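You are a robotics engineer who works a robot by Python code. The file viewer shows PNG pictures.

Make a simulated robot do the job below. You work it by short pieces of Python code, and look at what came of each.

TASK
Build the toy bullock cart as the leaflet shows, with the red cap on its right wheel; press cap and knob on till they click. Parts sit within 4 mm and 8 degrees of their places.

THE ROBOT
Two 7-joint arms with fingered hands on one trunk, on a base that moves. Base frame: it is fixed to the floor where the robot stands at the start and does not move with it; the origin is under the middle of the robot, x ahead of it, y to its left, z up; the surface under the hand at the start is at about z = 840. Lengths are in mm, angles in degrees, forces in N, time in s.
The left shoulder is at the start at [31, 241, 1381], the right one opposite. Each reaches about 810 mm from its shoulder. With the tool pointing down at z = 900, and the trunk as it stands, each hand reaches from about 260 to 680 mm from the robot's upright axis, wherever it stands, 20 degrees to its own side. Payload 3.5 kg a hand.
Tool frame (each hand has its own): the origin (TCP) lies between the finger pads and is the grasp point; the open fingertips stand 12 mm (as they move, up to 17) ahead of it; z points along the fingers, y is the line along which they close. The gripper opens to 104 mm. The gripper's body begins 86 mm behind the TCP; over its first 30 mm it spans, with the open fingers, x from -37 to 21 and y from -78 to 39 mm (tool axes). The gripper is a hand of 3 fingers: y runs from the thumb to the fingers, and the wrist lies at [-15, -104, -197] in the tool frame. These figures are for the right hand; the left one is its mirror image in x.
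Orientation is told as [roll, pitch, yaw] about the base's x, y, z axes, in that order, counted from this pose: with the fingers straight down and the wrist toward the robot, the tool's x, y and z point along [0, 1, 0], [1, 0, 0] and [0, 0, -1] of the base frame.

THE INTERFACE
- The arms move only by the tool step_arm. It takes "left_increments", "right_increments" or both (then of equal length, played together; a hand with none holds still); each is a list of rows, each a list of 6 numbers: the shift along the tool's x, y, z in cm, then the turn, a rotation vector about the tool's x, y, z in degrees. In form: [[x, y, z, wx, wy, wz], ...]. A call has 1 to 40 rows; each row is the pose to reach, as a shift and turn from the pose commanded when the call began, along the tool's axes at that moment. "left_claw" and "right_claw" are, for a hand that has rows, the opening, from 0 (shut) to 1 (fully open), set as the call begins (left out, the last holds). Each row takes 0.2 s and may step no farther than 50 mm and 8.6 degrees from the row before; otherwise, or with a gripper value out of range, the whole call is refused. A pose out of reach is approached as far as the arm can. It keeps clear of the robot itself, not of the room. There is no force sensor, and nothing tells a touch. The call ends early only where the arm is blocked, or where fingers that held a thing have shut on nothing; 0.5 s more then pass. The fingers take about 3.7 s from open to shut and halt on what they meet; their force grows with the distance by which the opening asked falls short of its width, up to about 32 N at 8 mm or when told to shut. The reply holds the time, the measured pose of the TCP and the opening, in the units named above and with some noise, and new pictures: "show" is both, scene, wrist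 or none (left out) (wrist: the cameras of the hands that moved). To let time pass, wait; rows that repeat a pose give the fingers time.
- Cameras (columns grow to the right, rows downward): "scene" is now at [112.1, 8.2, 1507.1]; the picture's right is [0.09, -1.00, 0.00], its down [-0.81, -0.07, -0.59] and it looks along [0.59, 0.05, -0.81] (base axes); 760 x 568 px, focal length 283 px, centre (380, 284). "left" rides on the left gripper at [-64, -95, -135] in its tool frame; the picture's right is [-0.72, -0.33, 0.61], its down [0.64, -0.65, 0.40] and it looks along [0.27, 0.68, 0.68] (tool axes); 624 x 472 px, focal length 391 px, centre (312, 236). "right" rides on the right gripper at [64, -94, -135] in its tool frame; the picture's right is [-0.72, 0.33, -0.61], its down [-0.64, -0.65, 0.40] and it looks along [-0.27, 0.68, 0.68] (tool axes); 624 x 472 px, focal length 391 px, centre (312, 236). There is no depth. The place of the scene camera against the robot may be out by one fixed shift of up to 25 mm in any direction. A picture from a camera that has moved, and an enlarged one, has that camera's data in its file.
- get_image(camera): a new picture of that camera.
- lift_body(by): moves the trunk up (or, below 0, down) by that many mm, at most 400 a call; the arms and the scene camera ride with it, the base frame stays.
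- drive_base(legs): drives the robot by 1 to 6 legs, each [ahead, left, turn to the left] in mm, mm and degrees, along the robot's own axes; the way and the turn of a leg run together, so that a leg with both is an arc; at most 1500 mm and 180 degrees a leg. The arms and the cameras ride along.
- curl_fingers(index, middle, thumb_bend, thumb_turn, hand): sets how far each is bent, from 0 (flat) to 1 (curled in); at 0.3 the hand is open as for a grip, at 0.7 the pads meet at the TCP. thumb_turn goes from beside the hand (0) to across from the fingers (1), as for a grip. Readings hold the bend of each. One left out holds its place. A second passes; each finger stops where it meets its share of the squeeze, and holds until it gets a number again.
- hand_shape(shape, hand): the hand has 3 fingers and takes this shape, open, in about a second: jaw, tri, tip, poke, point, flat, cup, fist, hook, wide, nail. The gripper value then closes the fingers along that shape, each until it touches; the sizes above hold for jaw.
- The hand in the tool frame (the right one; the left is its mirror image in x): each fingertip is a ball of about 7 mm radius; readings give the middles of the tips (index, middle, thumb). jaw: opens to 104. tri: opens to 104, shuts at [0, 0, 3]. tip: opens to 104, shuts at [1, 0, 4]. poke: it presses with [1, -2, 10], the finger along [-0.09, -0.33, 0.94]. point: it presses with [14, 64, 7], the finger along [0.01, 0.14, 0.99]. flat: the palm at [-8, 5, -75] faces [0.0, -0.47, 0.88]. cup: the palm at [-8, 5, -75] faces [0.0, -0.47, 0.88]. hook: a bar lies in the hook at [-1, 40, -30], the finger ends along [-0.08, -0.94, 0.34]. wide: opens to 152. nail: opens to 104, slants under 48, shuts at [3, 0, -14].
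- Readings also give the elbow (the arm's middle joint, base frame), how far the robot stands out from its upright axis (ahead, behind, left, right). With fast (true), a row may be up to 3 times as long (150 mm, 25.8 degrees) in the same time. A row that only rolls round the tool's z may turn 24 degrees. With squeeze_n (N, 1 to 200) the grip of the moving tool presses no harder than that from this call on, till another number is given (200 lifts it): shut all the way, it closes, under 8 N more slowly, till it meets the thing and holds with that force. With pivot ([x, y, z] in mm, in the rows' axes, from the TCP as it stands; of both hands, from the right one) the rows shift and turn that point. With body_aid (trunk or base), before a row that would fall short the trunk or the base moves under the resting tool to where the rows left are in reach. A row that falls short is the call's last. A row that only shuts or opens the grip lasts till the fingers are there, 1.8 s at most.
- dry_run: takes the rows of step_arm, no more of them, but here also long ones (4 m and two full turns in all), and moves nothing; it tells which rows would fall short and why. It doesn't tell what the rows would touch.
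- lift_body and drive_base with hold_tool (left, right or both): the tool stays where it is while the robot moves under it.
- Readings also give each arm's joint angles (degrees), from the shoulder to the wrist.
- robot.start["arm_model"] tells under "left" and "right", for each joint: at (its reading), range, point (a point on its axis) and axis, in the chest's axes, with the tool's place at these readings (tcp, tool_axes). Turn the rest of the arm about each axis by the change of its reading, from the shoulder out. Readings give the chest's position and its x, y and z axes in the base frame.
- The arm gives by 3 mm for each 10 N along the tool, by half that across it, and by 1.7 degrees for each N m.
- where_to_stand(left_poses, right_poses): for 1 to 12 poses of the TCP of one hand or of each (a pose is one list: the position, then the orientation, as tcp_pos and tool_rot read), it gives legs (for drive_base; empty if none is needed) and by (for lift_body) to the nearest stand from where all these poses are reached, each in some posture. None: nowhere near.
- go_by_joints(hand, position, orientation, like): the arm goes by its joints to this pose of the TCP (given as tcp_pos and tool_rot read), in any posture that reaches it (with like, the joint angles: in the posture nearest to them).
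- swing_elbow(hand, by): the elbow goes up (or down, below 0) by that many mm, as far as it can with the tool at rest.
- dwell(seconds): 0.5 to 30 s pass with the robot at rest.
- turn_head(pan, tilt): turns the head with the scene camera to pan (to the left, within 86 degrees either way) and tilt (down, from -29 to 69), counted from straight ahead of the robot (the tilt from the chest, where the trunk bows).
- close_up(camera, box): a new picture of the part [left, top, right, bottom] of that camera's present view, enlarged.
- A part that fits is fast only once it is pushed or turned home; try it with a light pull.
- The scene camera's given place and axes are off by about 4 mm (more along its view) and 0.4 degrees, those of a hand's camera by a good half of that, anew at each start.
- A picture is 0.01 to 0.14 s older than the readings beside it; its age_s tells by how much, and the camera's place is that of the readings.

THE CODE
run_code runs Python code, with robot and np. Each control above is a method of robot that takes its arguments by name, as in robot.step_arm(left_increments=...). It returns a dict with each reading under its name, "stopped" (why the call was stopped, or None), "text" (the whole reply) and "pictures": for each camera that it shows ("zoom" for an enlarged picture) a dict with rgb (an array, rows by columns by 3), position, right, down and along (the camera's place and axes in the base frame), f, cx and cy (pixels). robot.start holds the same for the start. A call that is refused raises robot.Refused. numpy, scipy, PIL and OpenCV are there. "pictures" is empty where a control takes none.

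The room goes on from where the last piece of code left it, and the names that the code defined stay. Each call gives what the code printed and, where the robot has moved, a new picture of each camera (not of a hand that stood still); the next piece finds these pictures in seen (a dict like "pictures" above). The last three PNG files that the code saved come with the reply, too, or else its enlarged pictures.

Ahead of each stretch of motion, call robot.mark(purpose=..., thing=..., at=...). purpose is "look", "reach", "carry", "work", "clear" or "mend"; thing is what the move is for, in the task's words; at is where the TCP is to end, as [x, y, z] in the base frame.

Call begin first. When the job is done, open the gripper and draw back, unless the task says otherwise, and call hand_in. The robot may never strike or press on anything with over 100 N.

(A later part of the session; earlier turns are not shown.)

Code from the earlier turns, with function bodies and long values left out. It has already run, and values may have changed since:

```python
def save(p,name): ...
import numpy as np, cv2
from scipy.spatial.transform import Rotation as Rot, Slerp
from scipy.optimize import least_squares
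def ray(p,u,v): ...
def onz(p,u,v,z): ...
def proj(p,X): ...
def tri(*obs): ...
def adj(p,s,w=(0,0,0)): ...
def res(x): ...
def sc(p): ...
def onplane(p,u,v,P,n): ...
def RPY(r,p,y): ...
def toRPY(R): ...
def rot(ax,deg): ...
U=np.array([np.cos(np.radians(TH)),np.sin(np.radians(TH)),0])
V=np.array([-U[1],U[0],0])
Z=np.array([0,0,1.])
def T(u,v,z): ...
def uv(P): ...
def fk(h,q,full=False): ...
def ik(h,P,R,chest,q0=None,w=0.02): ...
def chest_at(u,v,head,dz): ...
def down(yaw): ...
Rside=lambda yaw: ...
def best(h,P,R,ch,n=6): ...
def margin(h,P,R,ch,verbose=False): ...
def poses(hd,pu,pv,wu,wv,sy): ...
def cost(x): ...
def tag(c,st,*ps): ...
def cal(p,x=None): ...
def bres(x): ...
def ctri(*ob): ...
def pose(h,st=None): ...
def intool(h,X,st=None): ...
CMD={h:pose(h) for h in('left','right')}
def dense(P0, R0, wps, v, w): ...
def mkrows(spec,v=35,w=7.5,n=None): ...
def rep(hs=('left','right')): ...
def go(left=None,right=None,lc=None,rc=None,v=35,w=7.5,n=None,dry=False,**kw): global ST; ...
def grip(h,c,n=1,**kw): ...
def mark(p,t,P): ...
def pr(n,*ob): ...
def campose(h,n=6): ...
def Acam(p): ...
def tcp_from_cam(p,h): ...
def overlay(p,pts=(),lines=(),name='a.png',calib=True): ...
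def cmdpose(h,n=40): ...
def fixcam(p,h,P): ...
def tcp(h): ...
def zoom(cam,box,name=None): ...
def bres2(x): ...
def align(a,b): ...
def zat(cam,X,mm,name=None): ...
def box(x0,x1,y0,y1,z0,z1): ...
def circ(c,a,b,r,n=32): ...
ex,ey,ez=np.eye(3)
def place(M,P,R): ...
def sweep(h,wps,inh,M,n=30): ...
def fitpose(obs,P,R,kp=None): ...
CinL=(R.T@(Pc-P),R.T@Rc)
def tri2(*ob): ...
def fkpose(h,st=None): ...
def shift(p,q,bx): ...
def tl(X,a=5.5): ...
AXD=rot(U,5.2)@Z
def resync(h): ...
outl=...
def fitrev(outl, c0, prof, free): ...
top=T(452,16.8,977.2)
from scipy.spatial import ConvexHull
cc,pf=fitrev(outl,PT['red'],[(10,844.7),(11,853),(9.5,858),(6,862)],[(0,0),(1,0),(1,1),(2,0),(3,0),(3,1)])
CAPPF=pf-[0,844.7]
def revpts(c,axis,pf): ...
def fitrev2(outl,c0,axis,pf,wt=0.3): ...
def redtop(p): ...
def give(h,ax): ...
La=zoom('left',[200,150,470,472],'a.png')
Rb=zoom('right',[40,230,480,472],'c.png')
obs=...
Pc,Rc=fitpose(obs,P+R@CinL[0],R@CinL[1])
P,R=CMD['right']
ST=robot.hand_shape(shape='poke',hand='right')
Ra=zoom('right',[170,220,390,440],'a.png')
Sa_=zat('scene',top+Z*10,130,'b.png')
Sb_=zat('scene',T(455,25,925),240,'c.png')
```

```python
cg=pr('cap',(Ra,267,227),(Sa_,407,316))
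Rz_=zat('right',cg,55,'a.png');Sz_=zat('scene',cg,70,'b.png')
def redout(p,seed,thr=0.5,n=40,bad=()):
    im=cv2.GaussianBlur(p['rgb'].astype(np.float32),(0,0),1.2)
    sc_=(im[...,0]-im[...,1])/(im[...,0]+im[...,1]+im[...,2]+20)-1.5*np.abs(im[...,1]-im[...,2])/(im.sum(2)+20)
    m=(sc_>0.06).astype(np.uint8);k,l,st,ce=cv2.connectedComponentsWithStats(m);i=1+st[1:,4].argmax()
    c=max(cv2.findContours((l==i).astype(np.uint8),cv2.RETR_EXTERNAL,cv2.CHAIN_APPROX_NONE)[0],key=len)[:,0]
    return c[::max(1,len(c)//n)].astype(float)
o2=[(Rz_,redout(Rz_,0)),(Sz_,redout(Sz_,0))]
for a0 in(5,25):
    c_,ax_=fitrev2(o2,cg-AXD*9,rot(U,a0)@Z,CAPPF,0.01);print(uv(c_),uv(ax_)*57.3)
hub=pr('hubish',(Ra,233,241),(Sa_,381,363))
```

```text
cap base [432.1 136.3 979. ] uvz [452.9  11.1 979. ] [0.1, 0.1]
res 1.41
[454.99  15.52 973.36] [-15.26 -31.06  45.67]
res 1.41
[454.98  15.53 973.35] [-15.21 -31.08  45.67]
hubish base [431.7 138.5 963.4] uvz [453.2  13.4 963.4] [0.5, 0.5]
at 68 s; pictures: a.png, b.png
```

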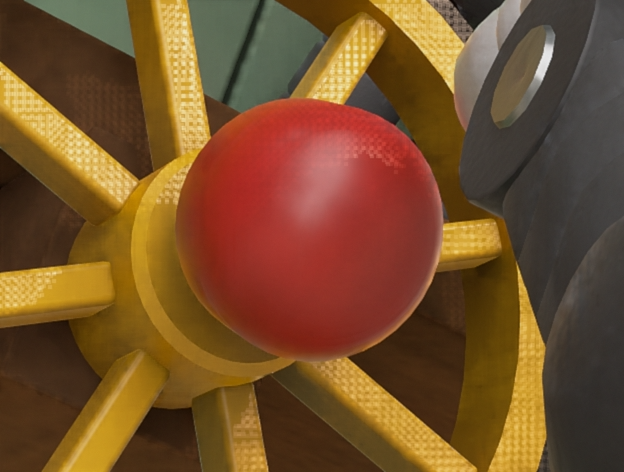

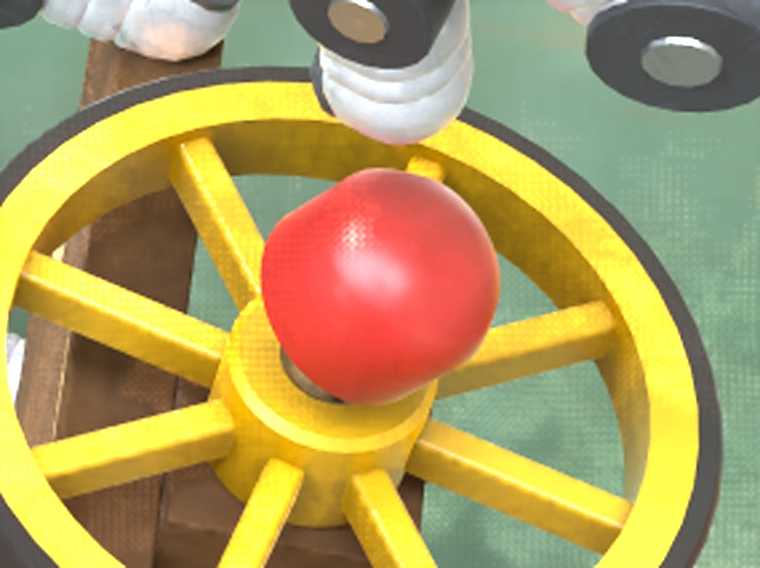

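```python
oc=[(Rz_,[(176,225),(182,180),(205,140),(245,110),(300,98),(360,108),(405,135),(435,180),(443,225),(432,280),(400,328),(360,352),(315,361),(260,348),(215,316),(186,272)]),(Sz_,[(262,275),(267,240),(283,216),(320,196),(352,173),(385,168),(430,178),(465,202),(490,240),(499,285),(490,330),(470,358),(430,380),(395,398),(365,403),(330,394),(295,363),(270,322)])]
sets=[([outl[0],outl[1]],np.r_[cc[:2],844.7],Z,False),([outl[2],outl[1]],np.r_[cc[:2],844.7],Z,False),(oc,c_,ax_,True)]
cams=[[cal(p) for p,_ in s_[0]] for s_ in sets]
pf0=np.array([(10,0),(11.2,2),(11.3,10.5),(9.3,14.5),(5.5,17.8)])
def fj(x):
    pf=pf0+np.r_[x[0],0,x[1:9]].reshape(5,2);out=[];k=9
    for (ol,c0,a0,fr),cm in zip(sets,cams):
        if fr: c=c0+x[k:k+3];a=Rot.from_rotvec(np.radians([x[k+3],x[k+4],0])).as_matrix()@a0;k+=5
        else: c=c0+np.r_[x[k:k+2],0];a=a0;k+=2
        X=np.concatenate(revpts(c,a,pf))
        for q,(_,px) in zip(cm,ol):
            H=ConvexHull(proj(q,X)).equations;out+=list((np.array(px)@H[:,:2].T+H[:,2]).max(1)*((c0-q['position'])@q['along'])/q['f'])
    fj.r=(pf,c,a);return np.r_[out,x[:9]*0.15]
s=least_squares(fj,np.zeros(18));fj(s.x);pf,c_,ax_=fj.r;print(np.abs(s.fun).max(),s.fun.std(),pf,uv(c_),uv(ax_)*57.3);CAPPF=pf
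overlay(Sz_,[c_,c_+ax_*18],revpts(c_,ax_,pf),'a.png')
P,R=tcp('left'),CMD['left'][1];La=zoom('left',[200,150,470,472],'b.png');Rb=zoom('right',[20,200,460,472],'c.png')
```

```text
0.6853213842398981 0.21895957548212694 [[ 8.62  0.  ]
 [11.04  2.36]
 [11.   11.82]
 [ 7.83 16.72]
 [ 5.5  17.8 ]] [453.69  15.03 973.25] [ -8.49 -29.5   48.38]
at 68 s; pictures: a.png, b.png, c.png
```

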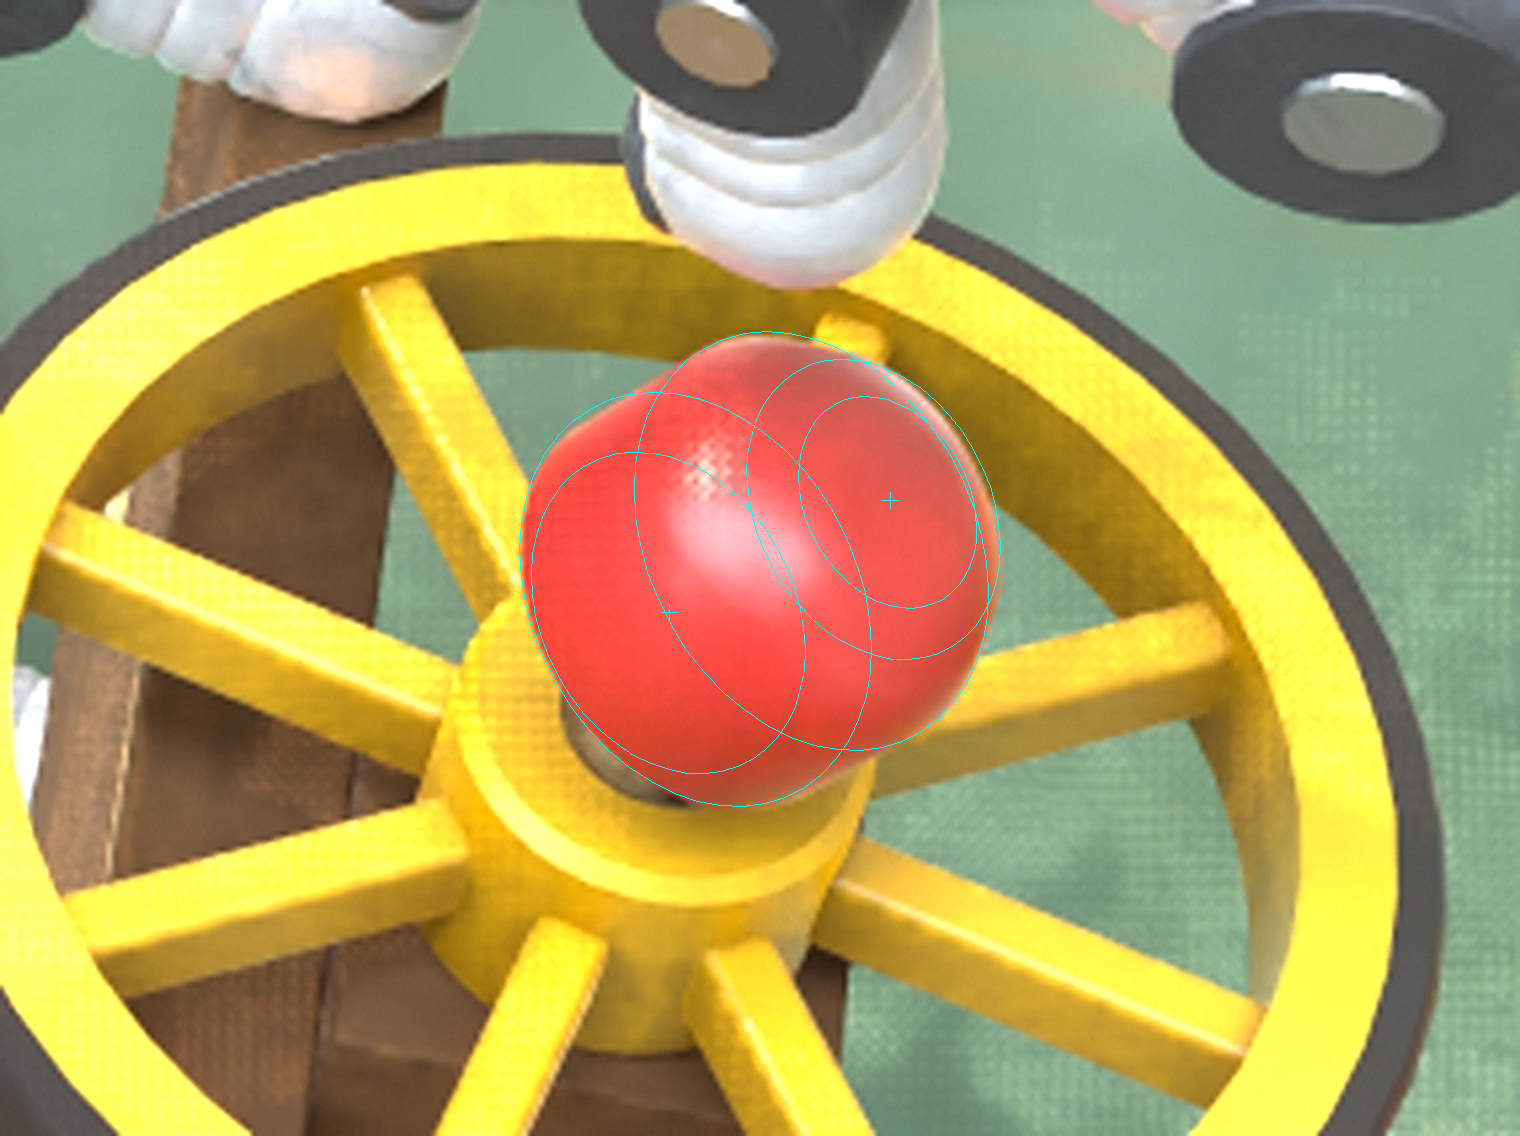

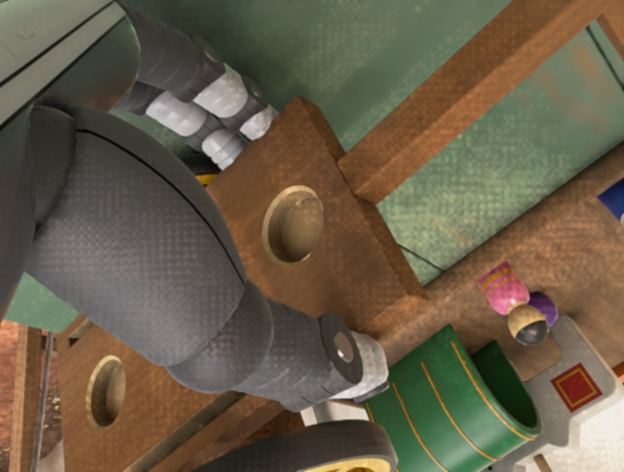

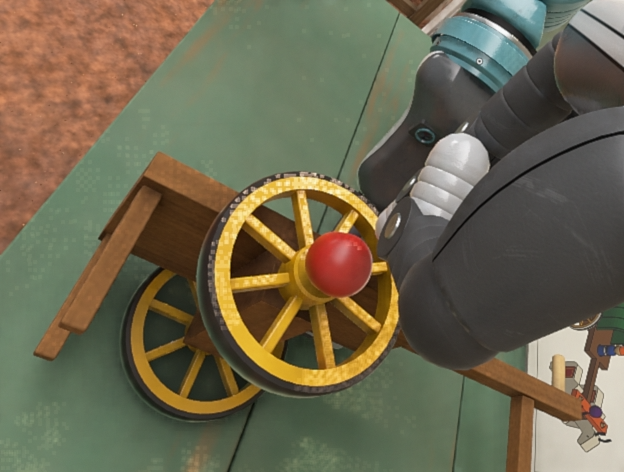

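```python
obs=[('fh',La,293,224.5),('rh',La,105.5,391),('dFLt',La,298,96),('dFRt',La,409,294),('dFRb',La,428,299),('dRRt',Sb_,305,445),('dRRb',Sb_,345,451),('dRLt',Sb_,270,555),('dRLb',Sb_,305,561),('dRRt',Rb,158,151),('dRRb',Rb,143,174),('dRLb',Rb,98,238),('bRL',Rb,183,341)]
Pc,Rc=fitpose(obs,Pc,Rc);print(uv(Pc),'axis',uv(-Rc@ey)*57.3,'head',uv(Rc@ex),'top',uv(Pc-Rc@ey*74.5))
def fitcirc(ol,c0,a0,r0,wa=0.0,wr=0.0):
    rs=[ray(cal(p),u,v) for p,px in ol for u,v in px]
    def m(x): return c0+x[:3],Rot.from_rotvec(np.radians([x[3],x[4],0])).as_matrix()@a0,r0+x[5]
    def f(x):
        c,a,r=m(x);return np.r_[[np.linalg.norm(o+d*((c-o)@a)/(d@a)-c)-r for o,d in rs],x[3:5]*wa,x[5]*wr]
    s=least_squares(f,np.zeros(6));print('res',np.abs(s.fun).max().round(2));return m(s.x)
hc,ha,hr=fitcirc([(Sz_,[(228,350),(226,372),(240,410),(280,440),(325,451),(375,447),(415,423),(433,395),(248,305)]),(Rz_,[(132,250),(137,205),(155,172),(190,151),(140,300),(165,345),(205,372),(245,379),(280,371)])],hub,AXD,11,wa=1)
print(uv(hc),hr)
AXD=rot(U,5.3)@Z;top=hc+AXD*(977.0-hc[2]);print('top',uv(top))
Rg=align(Z,ax_)@down(78);Pg=c_+ax_*(8+3.3)+2.0*Rg[:,0]-0.8*Rg[:,1]
path=[(Pg+ax_*18+Z*6,Rg),(Pg,Rg,8)]
print(uv(Pg));go(right=path,dry=True);
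```

```text
res [0.6 2.  0.3 0.6 0.3 0.6 0.9 0.5 1.  0.5 0.4 0.7 0.4]
[455.29  18.99 902.38] axis [-0.49 -4.35 57.13] head [1.   0.06 0.01] top [454.65  13.34 976.66]
res 0.59
[453.78  14.42 963.09] 10.904154053914368
top [453.78  13.14 976.94]
[449.94   8.98 982.28]
8 rows: every row is in reach
right fingertips at the last pose, as now bent (base frame): [[429.0, 142.0, 982.0], [440.0, 108.0, 1019.0], [419.0, 114.0, 1016.0]]
at 68 s; pictures: scene
```

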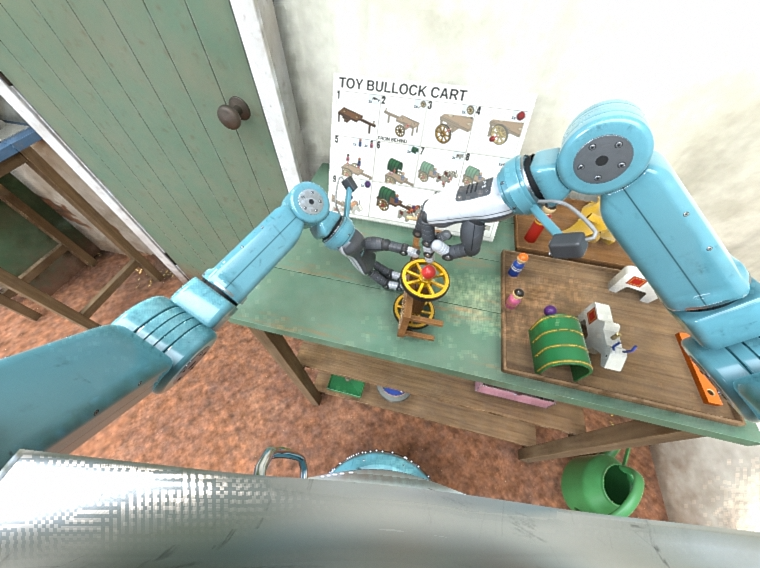

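```python
mark('mend','red cap',Pg)
ST=robot.hand_shape(shape='jaw',hand='right')
go(right=path[:1],rc=0.3,n=12)
go(right=path[1:])
print(uv(fkpose('right')[0]),uv(Pg))
Ra=zoom('right',[230,240,390,400],'a.png');Sa_=zat('scene',cg,90,'b.png')
```

```text
t 72.0 stopped None
right uvz [ 448.8   -0.7 1003.7] rpy_t [ -2.3 -32.1  78.5] err [ 1.5 -0.4  0.2] [-0.2  0.3 -0.1] gap 30.0 
   tips [[6.7, 23.0, 3.2], [-11.1, 22.2, 4.4], [-0.4, -23.5, 3.4]] q [27.3, 38.4, -28.6, 124.1, 75.3, -51.5, -26.9] elbow [ 251. -390. 1012.]
["right joints allow a turn about the tool's z of: [100.0, -190.0]"]
t 73.1 stopped None
right uvz [450.1   8.9 981.4] rpy_t [ -2.1 -31.9  78.5] err [ 0.2 -0.1 -0.9] [-0.3  0.5  0. ] gap 30.0 
   tips [[6.7, 23.0, 3.2], [-11.1, 22.2, 4.4], [-0.4, -23.5, 3.4]] q [26.1, 36.6, -30.7, 121.4, 73.9, -49.7, -29.7] elbow [ 250. -382. 1005.]
["right joints allow a turn about the tool's z of: [90.0, -270.0]"]
[450.45   9.01 982.43] [449.94   8.98 982.28]
at 73 s; pictures: scene, right, a.png, b.png
```

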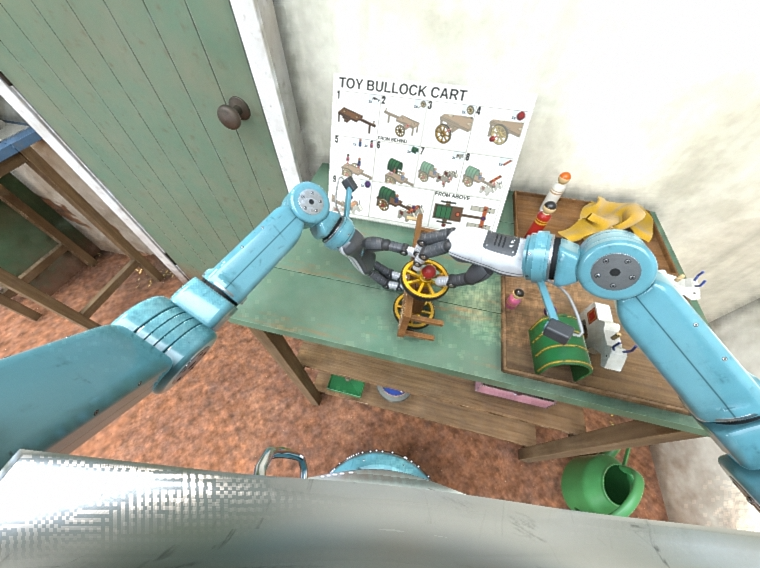

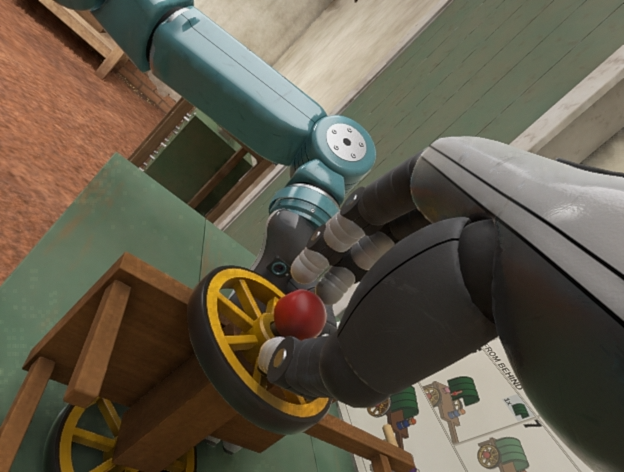

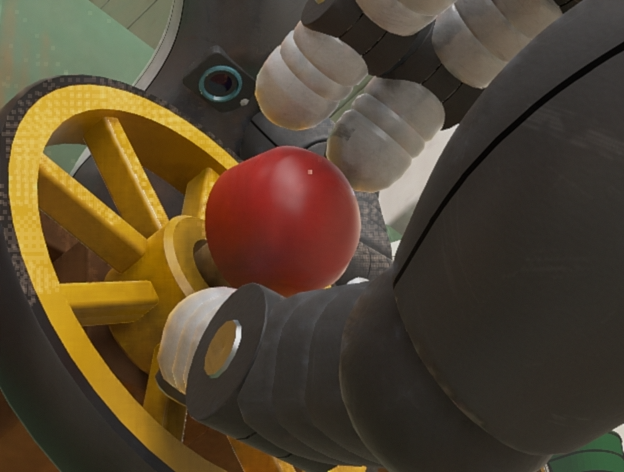

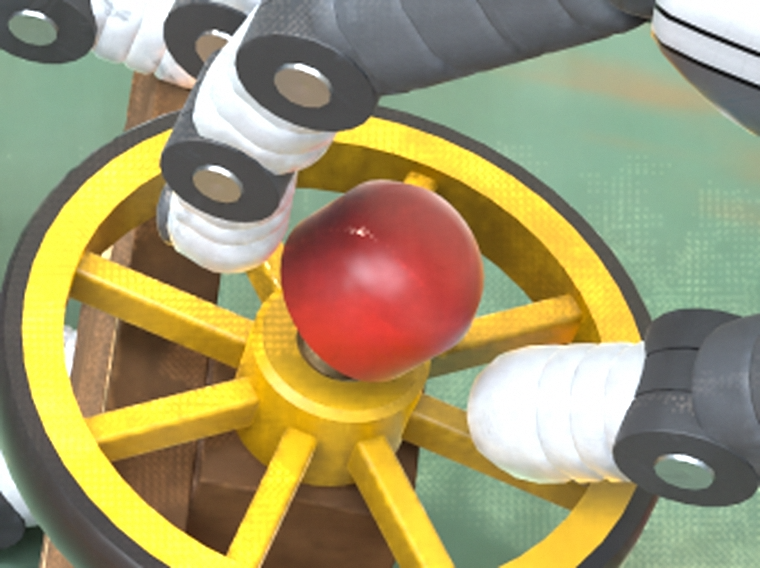

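```python
o3=(Ra,[(204,222),(209,190),(222,171),(245,158),(270,147),(295,146),(325,158),(348,182),(360,222),(354,255),(338,278),(310,290),(212,255),(230,280)])
c_,ax_=fitrev2(oc+[o3],c_,ax_,CAPPF,0.01);print(uv(c_),uv(ax_)*57.3);P,R=tcp('right'),CMD['right'][1];print(R.T@(c_+8*ax_-P),R.T@ax_*57.3)
grip('right',0,squeeze_n=8)
Ra=zoom('right',[230,240,390,400],'a.png');Sa_=zat('scene',cg,90,'b.png')
```

```text
res 0.54
[453.73  15.14 972.89] [ -7.02 -29.78  48.45]
[-1.96  0.63  3.68] [ -1.5    0.05 -57.28]
t 74.6 stopped None
right uvz [449.9   8.8 981.4] rpy_t [ -2.1 -31.9  78.5] err [-0.1 -0.2 -0.9] [-0.3  0.5  0. ] gap 15.2 
   tips [[6.9, 11.3, 3.8], [-11.1, 13.4, 4.9], [1.3, -15.8, 2.4]] q [26.1, 36.6, -30.7, 121.4, 73.8, -49.7, -29.6] elbow [ 249. -384. 1004.]
["right joints allow a turn about the tool's z of: [90.0, -270.0]"]
at 75 s; pictures: scene, right, a.png, b.png
```

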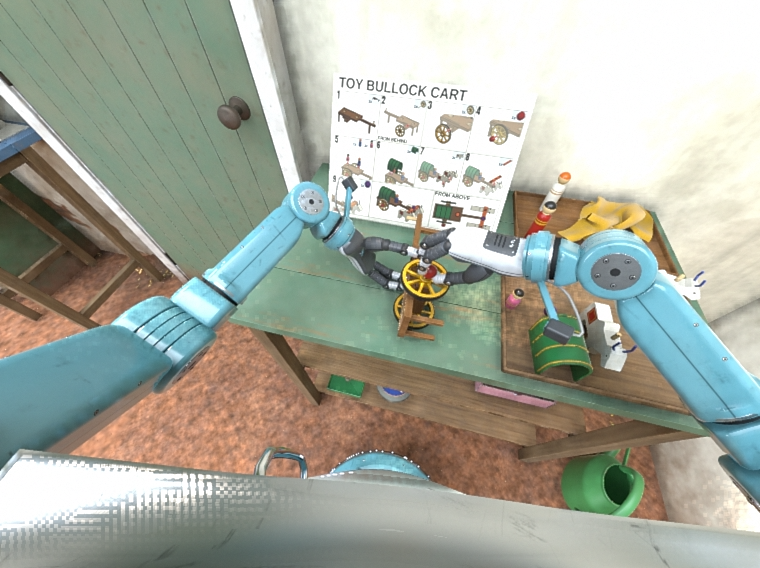

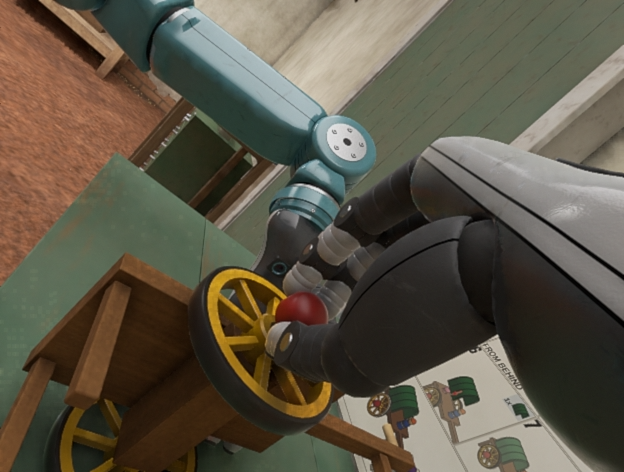

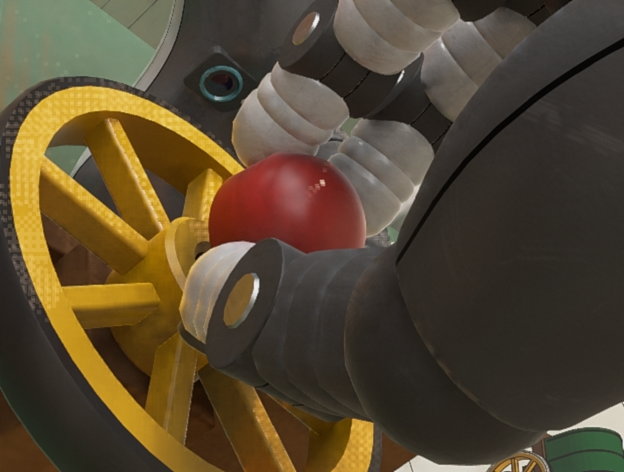

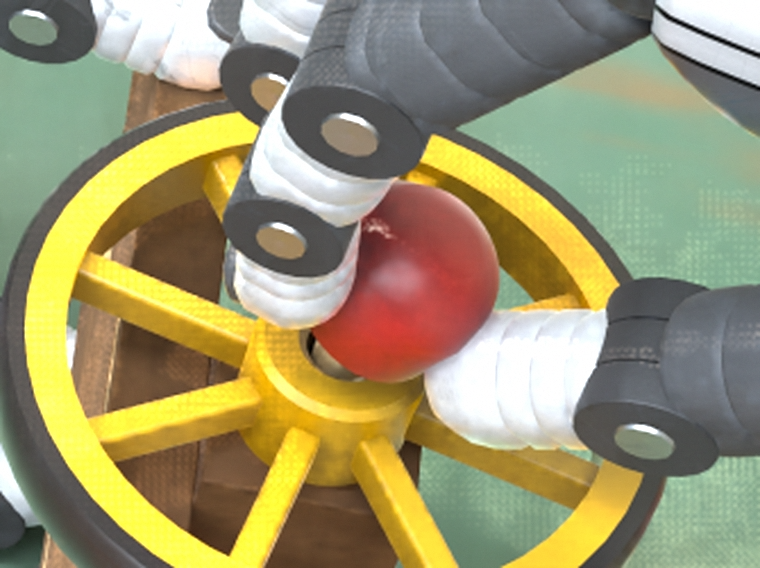

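```python
o4=[(Ra,[(209,228),(213,197),(226,179),(250,167),(275,155),(300,153),(330,164),(353,187),(365,222),(364,245)]),(Sa_,[(398,181),(430,185),(462,202),(487,235),(499,278),(494,308),(465,345),(425,372),(385,382),(345,368),(318,340)])]
c_,ax_=fitrev2(o4,c_,ax_,CAPPF,0.08);print(uv(c_),uv(ax_)*57.3)
P,R=CMD['right'];capT=R.T@(c_-P);Rn=align(ax_,AXD)@R
mid=Slerp([0,1],Rot.from_matrix([R,Rn]));path=[]
for f in(.25,.5,.75,1):
    Rm=mid(f).as_matrix();path.append((c_+(top-AXD*2.5-c_)*f-Rm@capT,Rm))
P1=top-Rn@capT
go(right=path+[(P1-AXD*6,Rn,2)],w=5)
print('give',give('right',AXD))
Ra=zoom('right',[230,240,390,400],'a.png');Sa_=zat('scene',cg,90,'b.png')
```

```text
res 0.41
[454.23  13.08 972.71] [ -4.84 -28.07  49.72]
t 76.4 stopped None
right uvz [451.5  14.1 982.9] rpy_t [-2.1 -7.4 78.9] err [1.1 0.2 1.2] [-0.3  0.3 -0.2] gap 14.4 
   tips [[6.9, 11.3, 3.8], [-11.1, 13.4, 4.9], [-0.2, -16.1, 3.1]] q [46.2, 29.9, -42.5, 119.1, 61.7, -76.6, -9.4] elbow [ 322. -338. 1036.]
["right joints allow a turn about the tool's z of: [80.0, -180.0]"]
give 0.6
at 76 s; pictures: scene, right, a.png, b.png
```

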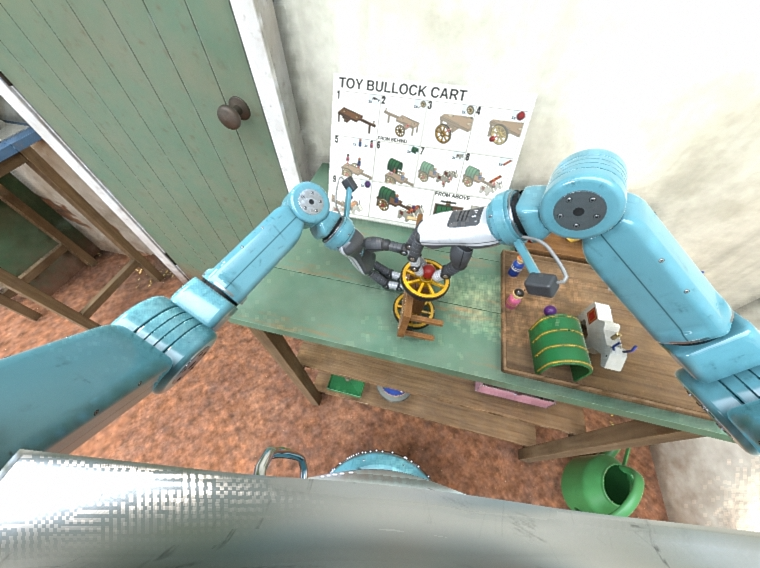

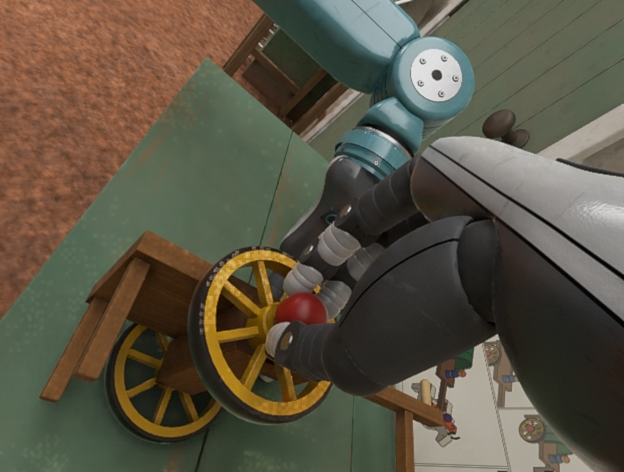

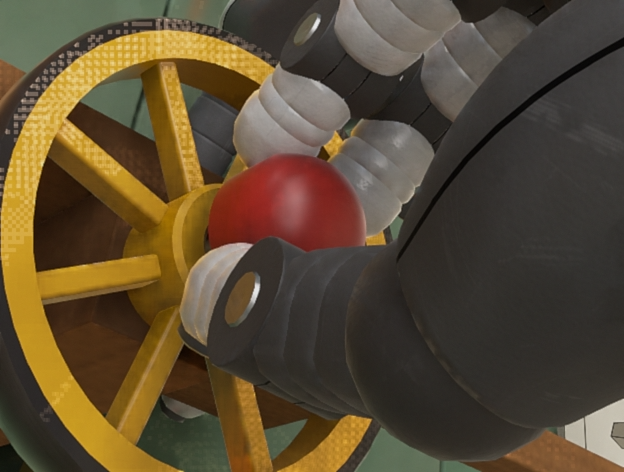

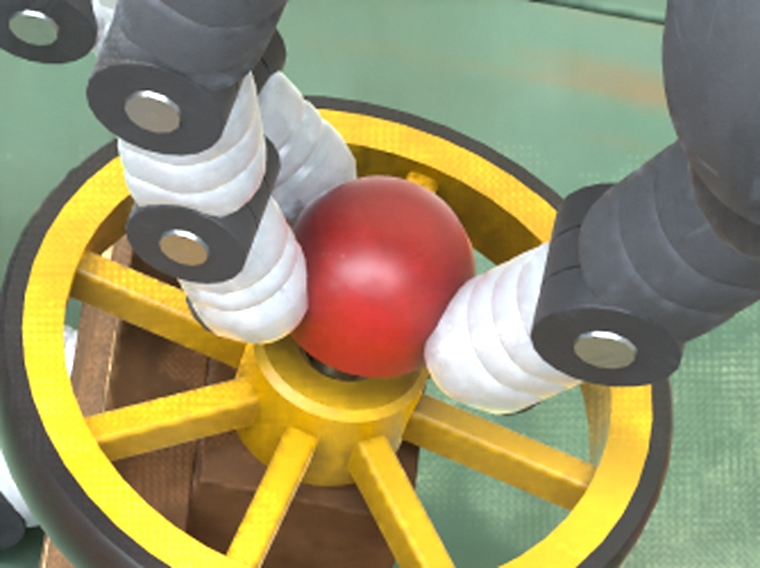

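```python
mark('work','red cap',P1-AXD*12)
print(redtop(Ra),redtop(Sa_))
go(right=[(P1-AXD*10.5,Rn,2)])
Ra=zoom('right',[230,240,390,400],'a.png');Sa_=zat('scene',cg,90,'b.png');print(redtop(Ra),redtop(Sa_),'give',give('right',AXD))
```

```text
[222, 154, 141, 98] [296, 181, 176, 174]
t 77.7 stopped None
right uvz [450.1  14.1 978. ] rpy_t [-2.1 -7.5 79. ] err [-0.3 -0.2  0.8] [-0.2  0.2 -0.1] gap 14.4 
   tips [[6.9, 11.3, 3.8], [-11.1, 13.4, 4.9], [-0.2, -16.1, 3.1]] q [45.7, 29.9, -42.8, 119.1, 61.2, -76.1, -9.6] elbow [ 323. -336. 1035.]
["right joints allow a turn about the tool's z of: [80.0, -180.0]"]
[222, 154, 143, 98] [282, 203, 175, 179] give 0.8
at 78 s; pictures: scene, right, a.png, b.png
```

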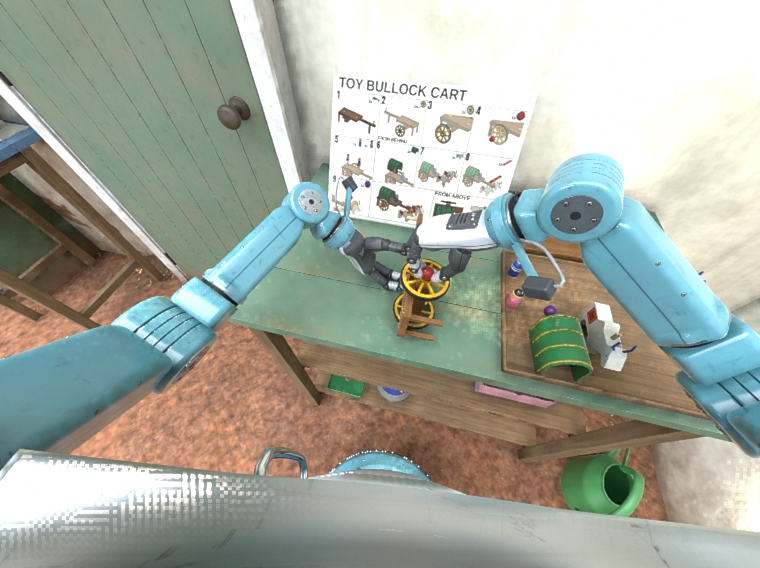

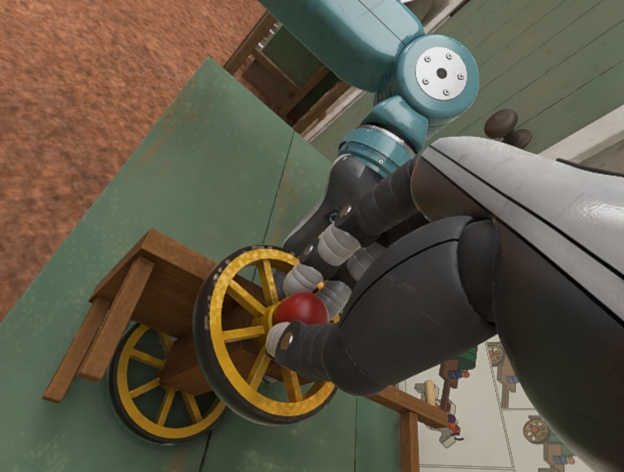

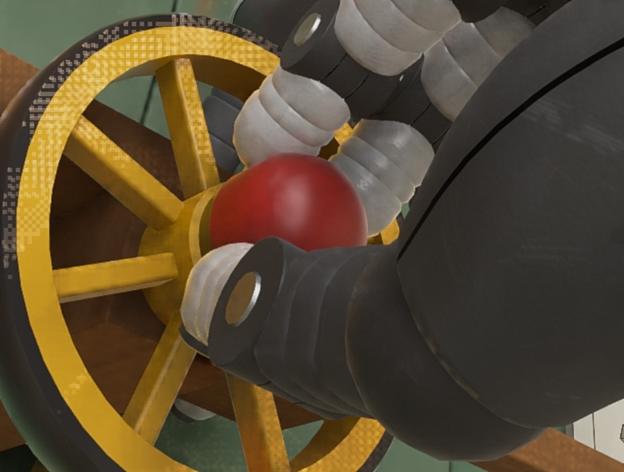

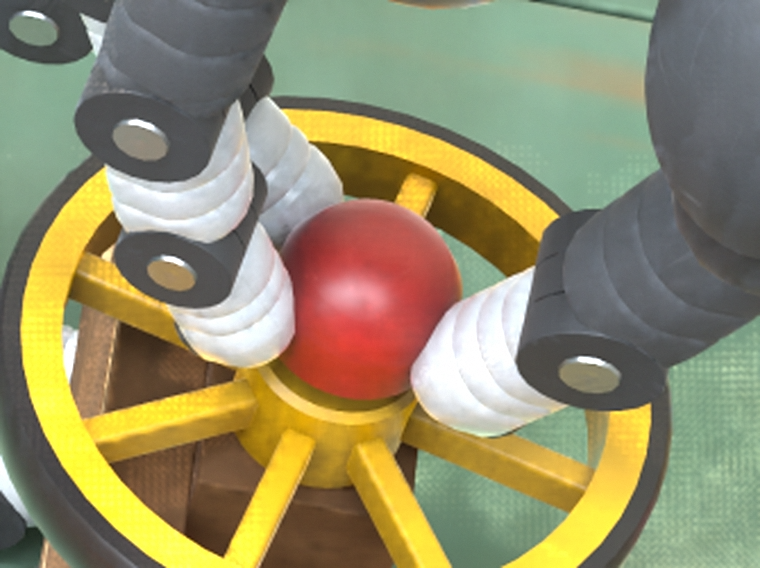

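```python
grip('right',0.28)
Rk=rot(U,5.3)@down(80);tipT=np.array([1.1,6.5,5.0])
captop=top+AXD*(18-9.7)
Pk=captop+AXD*7-Rk@tipT
mark('work','red cap',Pk-AXD*3)
P,R=CMD['right']
go(right=[(P+AXD*20,R,12),(Pk+AXD*13,Rk,12)])
ST=robot.hand_shape(shape='poke',hand='right');rep(['right'])
Rz_=zat('right',cg,55,'a.png');Sz_=zat('scene',cg,70,'b.png')
```

```text
t 78.9 stopped None
right uvz [450.1  14.  978. ] rpy_t [-2.1 -7.4 78.9] err [-0.3 -0.3  0.8] [-0.3  0.3 -0.2] gap 28.4 
   tips [[6.1, 20.4, 3.5], [-12.0, 21.8, 4.0], [0.1, -22.1, 2.6]] q [45.6, 30.0, -42.8, 119.1, 61.2, -76.0, -9.7] elbow [ 323. -336. 1035.]
["right joints allow a turn about the tool's z of: [80.0, -180.0]"]
t 80.0 stopped None
right uvz [ 453.8    4.  1010.7] rpy_t [ 0.9 -5.5 79.9] err [0.1 0.5 1.2] [ 0.3 -0.1 -0.1] gap 28.6 
   tips [[6.1, 20.4, 3.5], [-12.0, 21.8, 4.0], [0.1, -22.1, 2.6]] q [51.4, 29.8, -40.6, 116.8, 69.1, -82.0, -8.9] elbow [ 343. -334. 1056.]
["right joints allow a turn about the tool's z of: [70.0, -180.0]"]
right uvz [ 453.8    4.1 1010.4] rpy_t [ 0.7 -5.2 79.9] err [0.1 0.6 0.9] [-0.1 -0.2 -0.1] gap 0.0 
   tips [[1.0, 9.6, 6.4], [-8.8, -3.4, -41.6], [36.1, 38.5, -31.3]] q [51.4, 29.7, -40.6, 116.8, 69.0, -82.0, -8.9] elbow [ 343. -334. 1056.]
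at 82 s; pictures: scene, right, a.png, b.png
```

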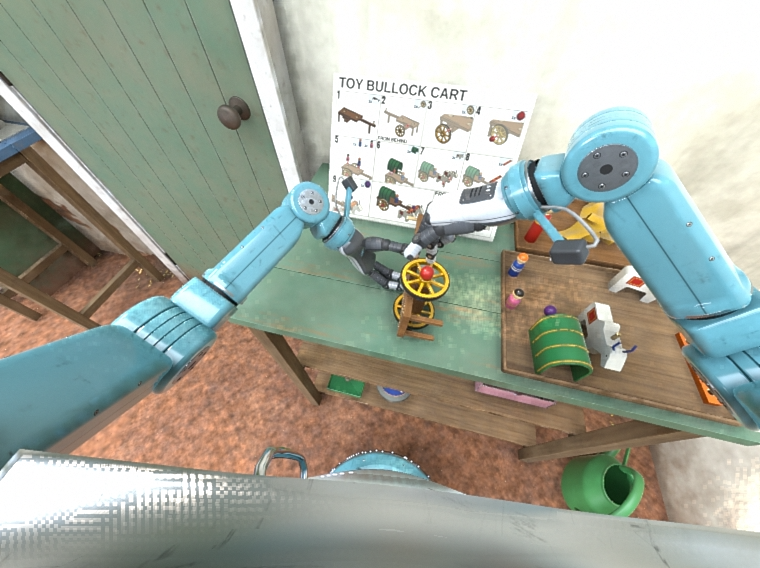

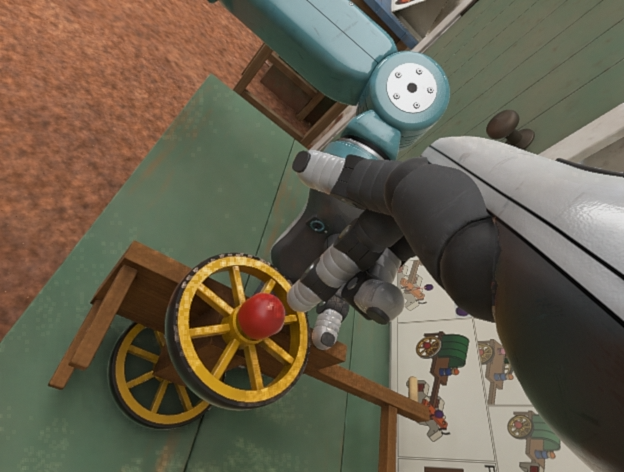

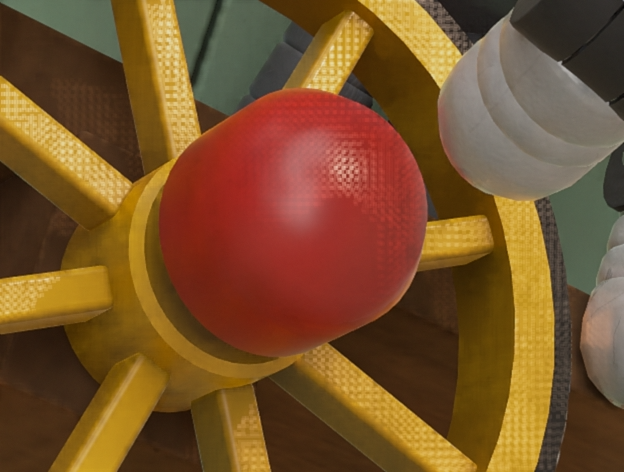

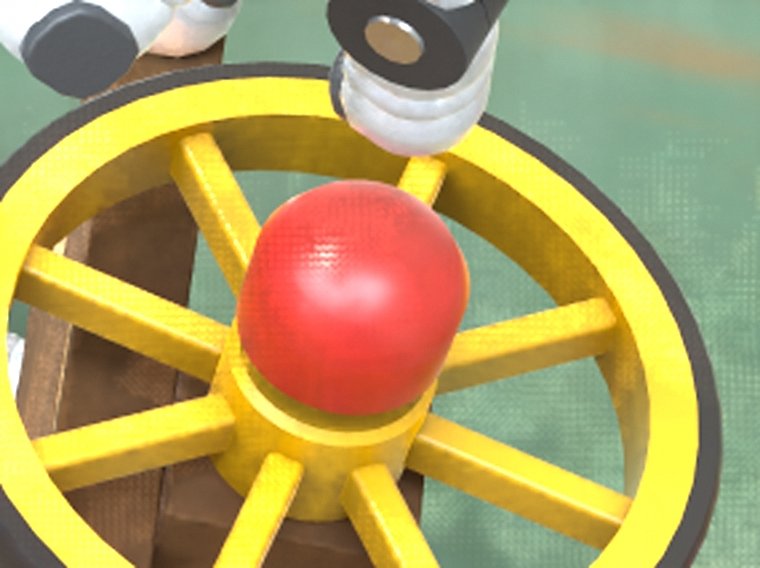

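```python
o5=[(Rz_,[(160,215),(166,178),(190,146),(230,120),(265,97),(305,88),(350,100),(390,128),(417,170),(427,220),(420,268),(400,303),(360,327),(315,349),(275,356),(230,343),(190,308),(167,262)]),(Sz_,[(238,315),(246,270),(262,228),(295,196),(330,182),(365,180),(405,192),(440,220),(462,255),(468,290),(458,335),(440,378),(410,404),(360,415),(310,408),(270,382),(245,348)])]
c_,ax_=fitrev2(o5,top-AXD*9,AXD,CAPPF,0.03);print(uv(c_),uv(ax_)*57.3)
hc,ha,hr=fitcirc([(Sz_,[(228,345),(226,368),(240,405),(280,435),(325,446),(375,442),(415,420),(433,392)]),(Rz_,[(129,250),(133,208),(150,177),(137,300),(162,347),(203,374),(245,381),(280,372)])],hub,AXD,11,wa=1);print(uv(hc),hr,'gap',(c_-hc)@AXD)
ft=pr('fingertip',(Rz_,522,115),(Sz_,415,85));print(uv(c_+ax_*18),intool('right',ft));print(redtop(Sz_))
SzBefore=Sz_
```

```text
res 0.55
[452.8   13.96 969.34] [-0.83 -2.23 57.25]
res 0.62
[453.49  14.67 964.39] 10.926891124714224 gap 4.992329310094362
fingertip base [ 433.5  137.9 1007.6] uvz [ 454.8   12.2 1007.6] [0.0, 0.0]
[452.54  13.26 987.32] [0.47 7.88 3.56]
[264, 182, 194, 186]
at 82 s; pictures: none, as the robot has not moved
```

```python
P,R=CMD['right'];Pk=P+T(-2.0,0,-14.6)
go(right=[(Pk+AXD*3,R,7),(Pk-AXD*4,R,2.5)],squeeze_n=200)
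Rz_=zat('right',cg,70,'a.png');Sz_=zat('scene',cg,70,'b.png');print(redtop(Sz_),'give',give('right',AXD))
```

```text
t 83.4 stopped None
right uvz [452.1   4.4 995. ] rpy_t [ 1.  -5.4 79.9] err [0.4 0.5 4.1] [ 0.2  0.  -0.1] gap 0.0 
   tips [[0.8, 4.6, 4.3], [-9.2, -3.9, -47.7], [36.8, 40.4, -31.2]] q [49.2, 30.2, -41.3, 116.7, 67.8, -80.1, -10.1] elbow [ 333. -339. 1050.]
["right joints allow a turn about the tool's z of: [80.0, -180.0]"]
[275, 196, 194, 176] give 3.7
at 83 s; pictures: scene, right, a.png, b.png
```

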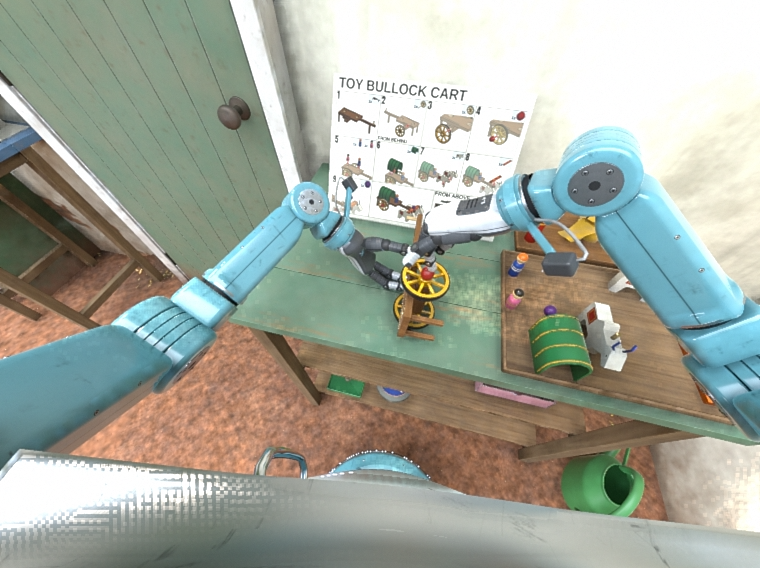

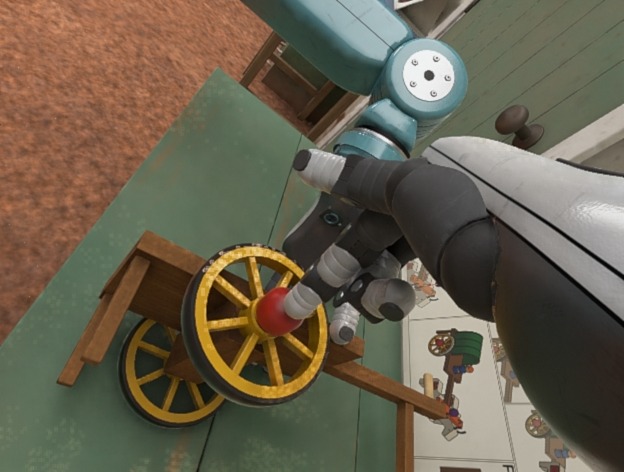

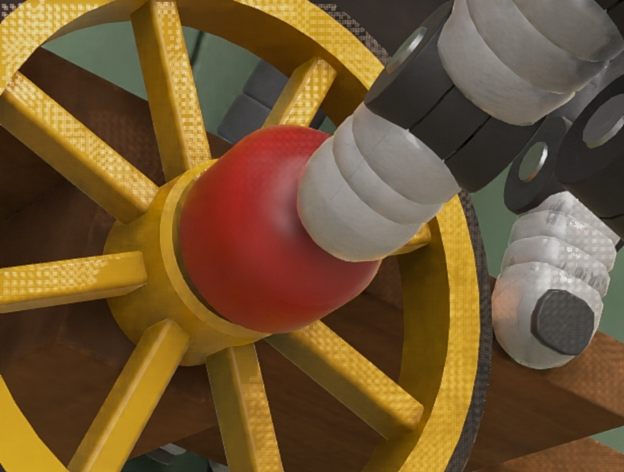

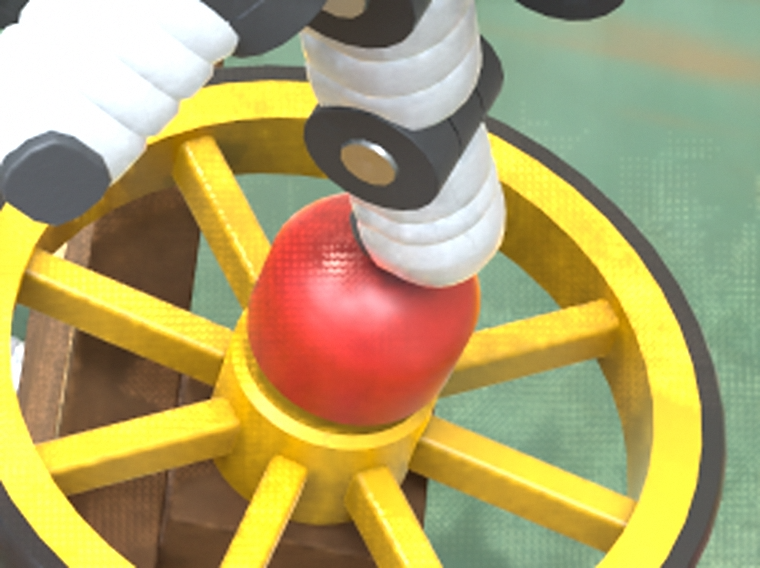

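```python
go(right=[(Pk-AXD*8+V*1.5,R,2)])
Rz_=zat('right',cg,70,'a.png');Sz_=zat('scene',cg,70,'b.png');print(redtop(Sz_),'give',give('right',AXD));rep(['left'])
```

```text
t 85.0 stopped None
right uvz [452.9   4.8 987.3] rpy_t [ 1.1 -5.1 79.8] err [ 1.2 -0.9  0.4] [-0.1  0.2 -0.1] gap 0.0 
   tips [[6.3, -8.0, 0.0], [-9.2, -3.9, -47.7], [40.2, 38.0, -30.9]] q [48.6, 30.0, -41.8, 116.4, 67.0, -79.7, -10.3] elbow [ 333. -336. 1044.]
["right joints allow a turn about the tool's z of: [80.0, -180.0]"]
[254, 187, 192, 185] give 0.4
left uvz [514.3  46.1 905.2] rpy_t [ 3.4 85.4 91.5] err [ 0.3 -0.6 -0.7] [-0.   0.1  0.1] gap 69.8 
   tips [[-6.3, 43.8, 4.1], [11.1, 44.7, 3.9], [-0.8, -43.2, 3.8]] q [43.2, 13.1, -35.7, 74.2, 75.7, -81.8, 110.3] elbow [ 240.  327. 1003.]
at 85 s; pictures: scene, right, a.png, b.png
```

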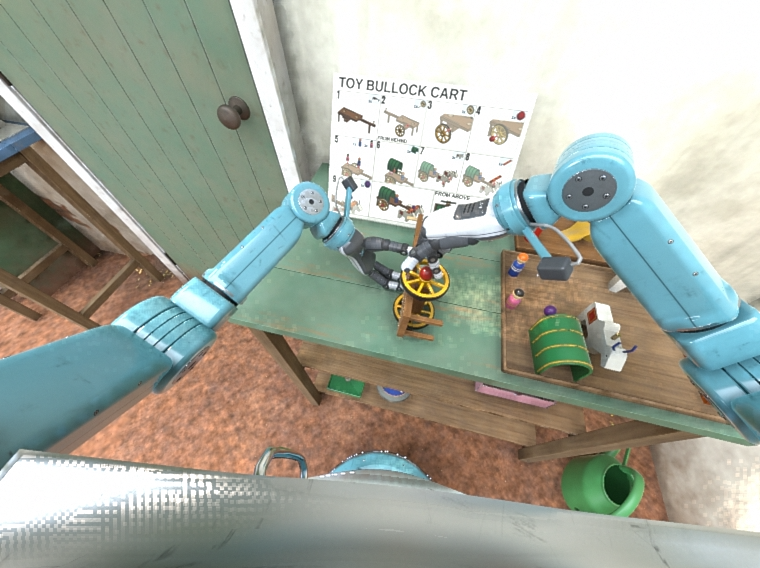

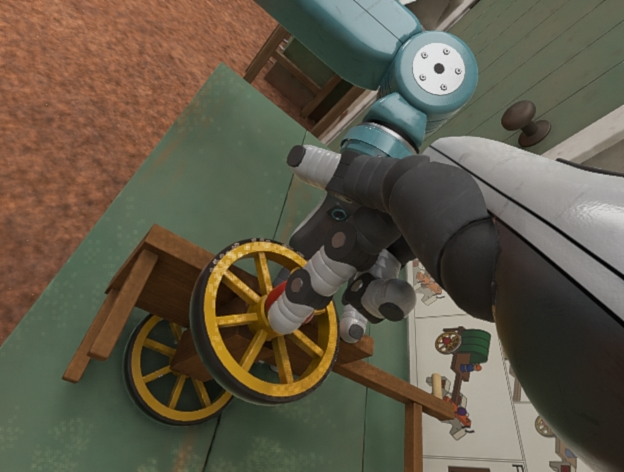

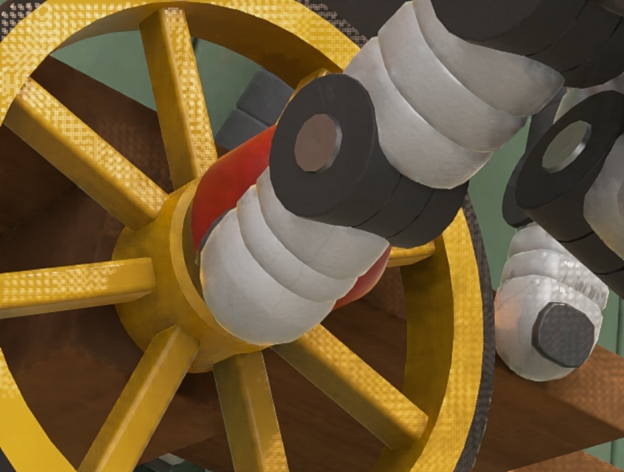

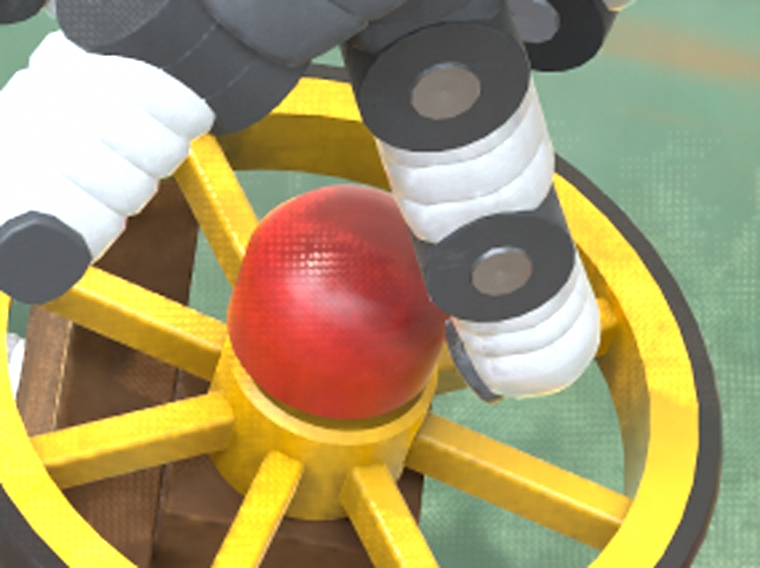

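```python
fdir=np.array([-0.07,-0.32,0.945]);P,R=CMD['right']
Rk=align(R@fdir,-AXD)@R;tipT=np.array([2,0,3.5])
captop=T(452.7,13.6,986.7)
Pk=captop+AXD*6-Rk@tipT
mark('mend','red cap',Pk)
go(right=[(P+T(-2,-7,4),R,6),(P+T(-2,-7,20),R,10),(Pk+AXD*12,Rk,10)])
Rz_=zat('right',cg+Z*15,90,'a.png');Sz_=zat('scene',cg+Z*25,110,'b.png')
```

```text
t 86.9 stopped None
right uvz [ 454.9   10.7 1009. ] rpy_t [  5.4 -23.7  78.9] err [0.2 0.5 1.4] [-0.1  0.1  0. ] gap 0.0 
   tips [[0.8, 4.9, 4.3], [-9.2, -3.9, -47.7], [37.3, 39.2, -30.7]] q [37.9, 33.0, -31.5, 116.5, 78.4, -65.3, -21.5] elbow [ 294. -361. 1021.]
["right joints allow a turn about the tool's z of: [90.0, -170.0]"]
at 87 s; pictures: scene, right, a.png, b.png
```

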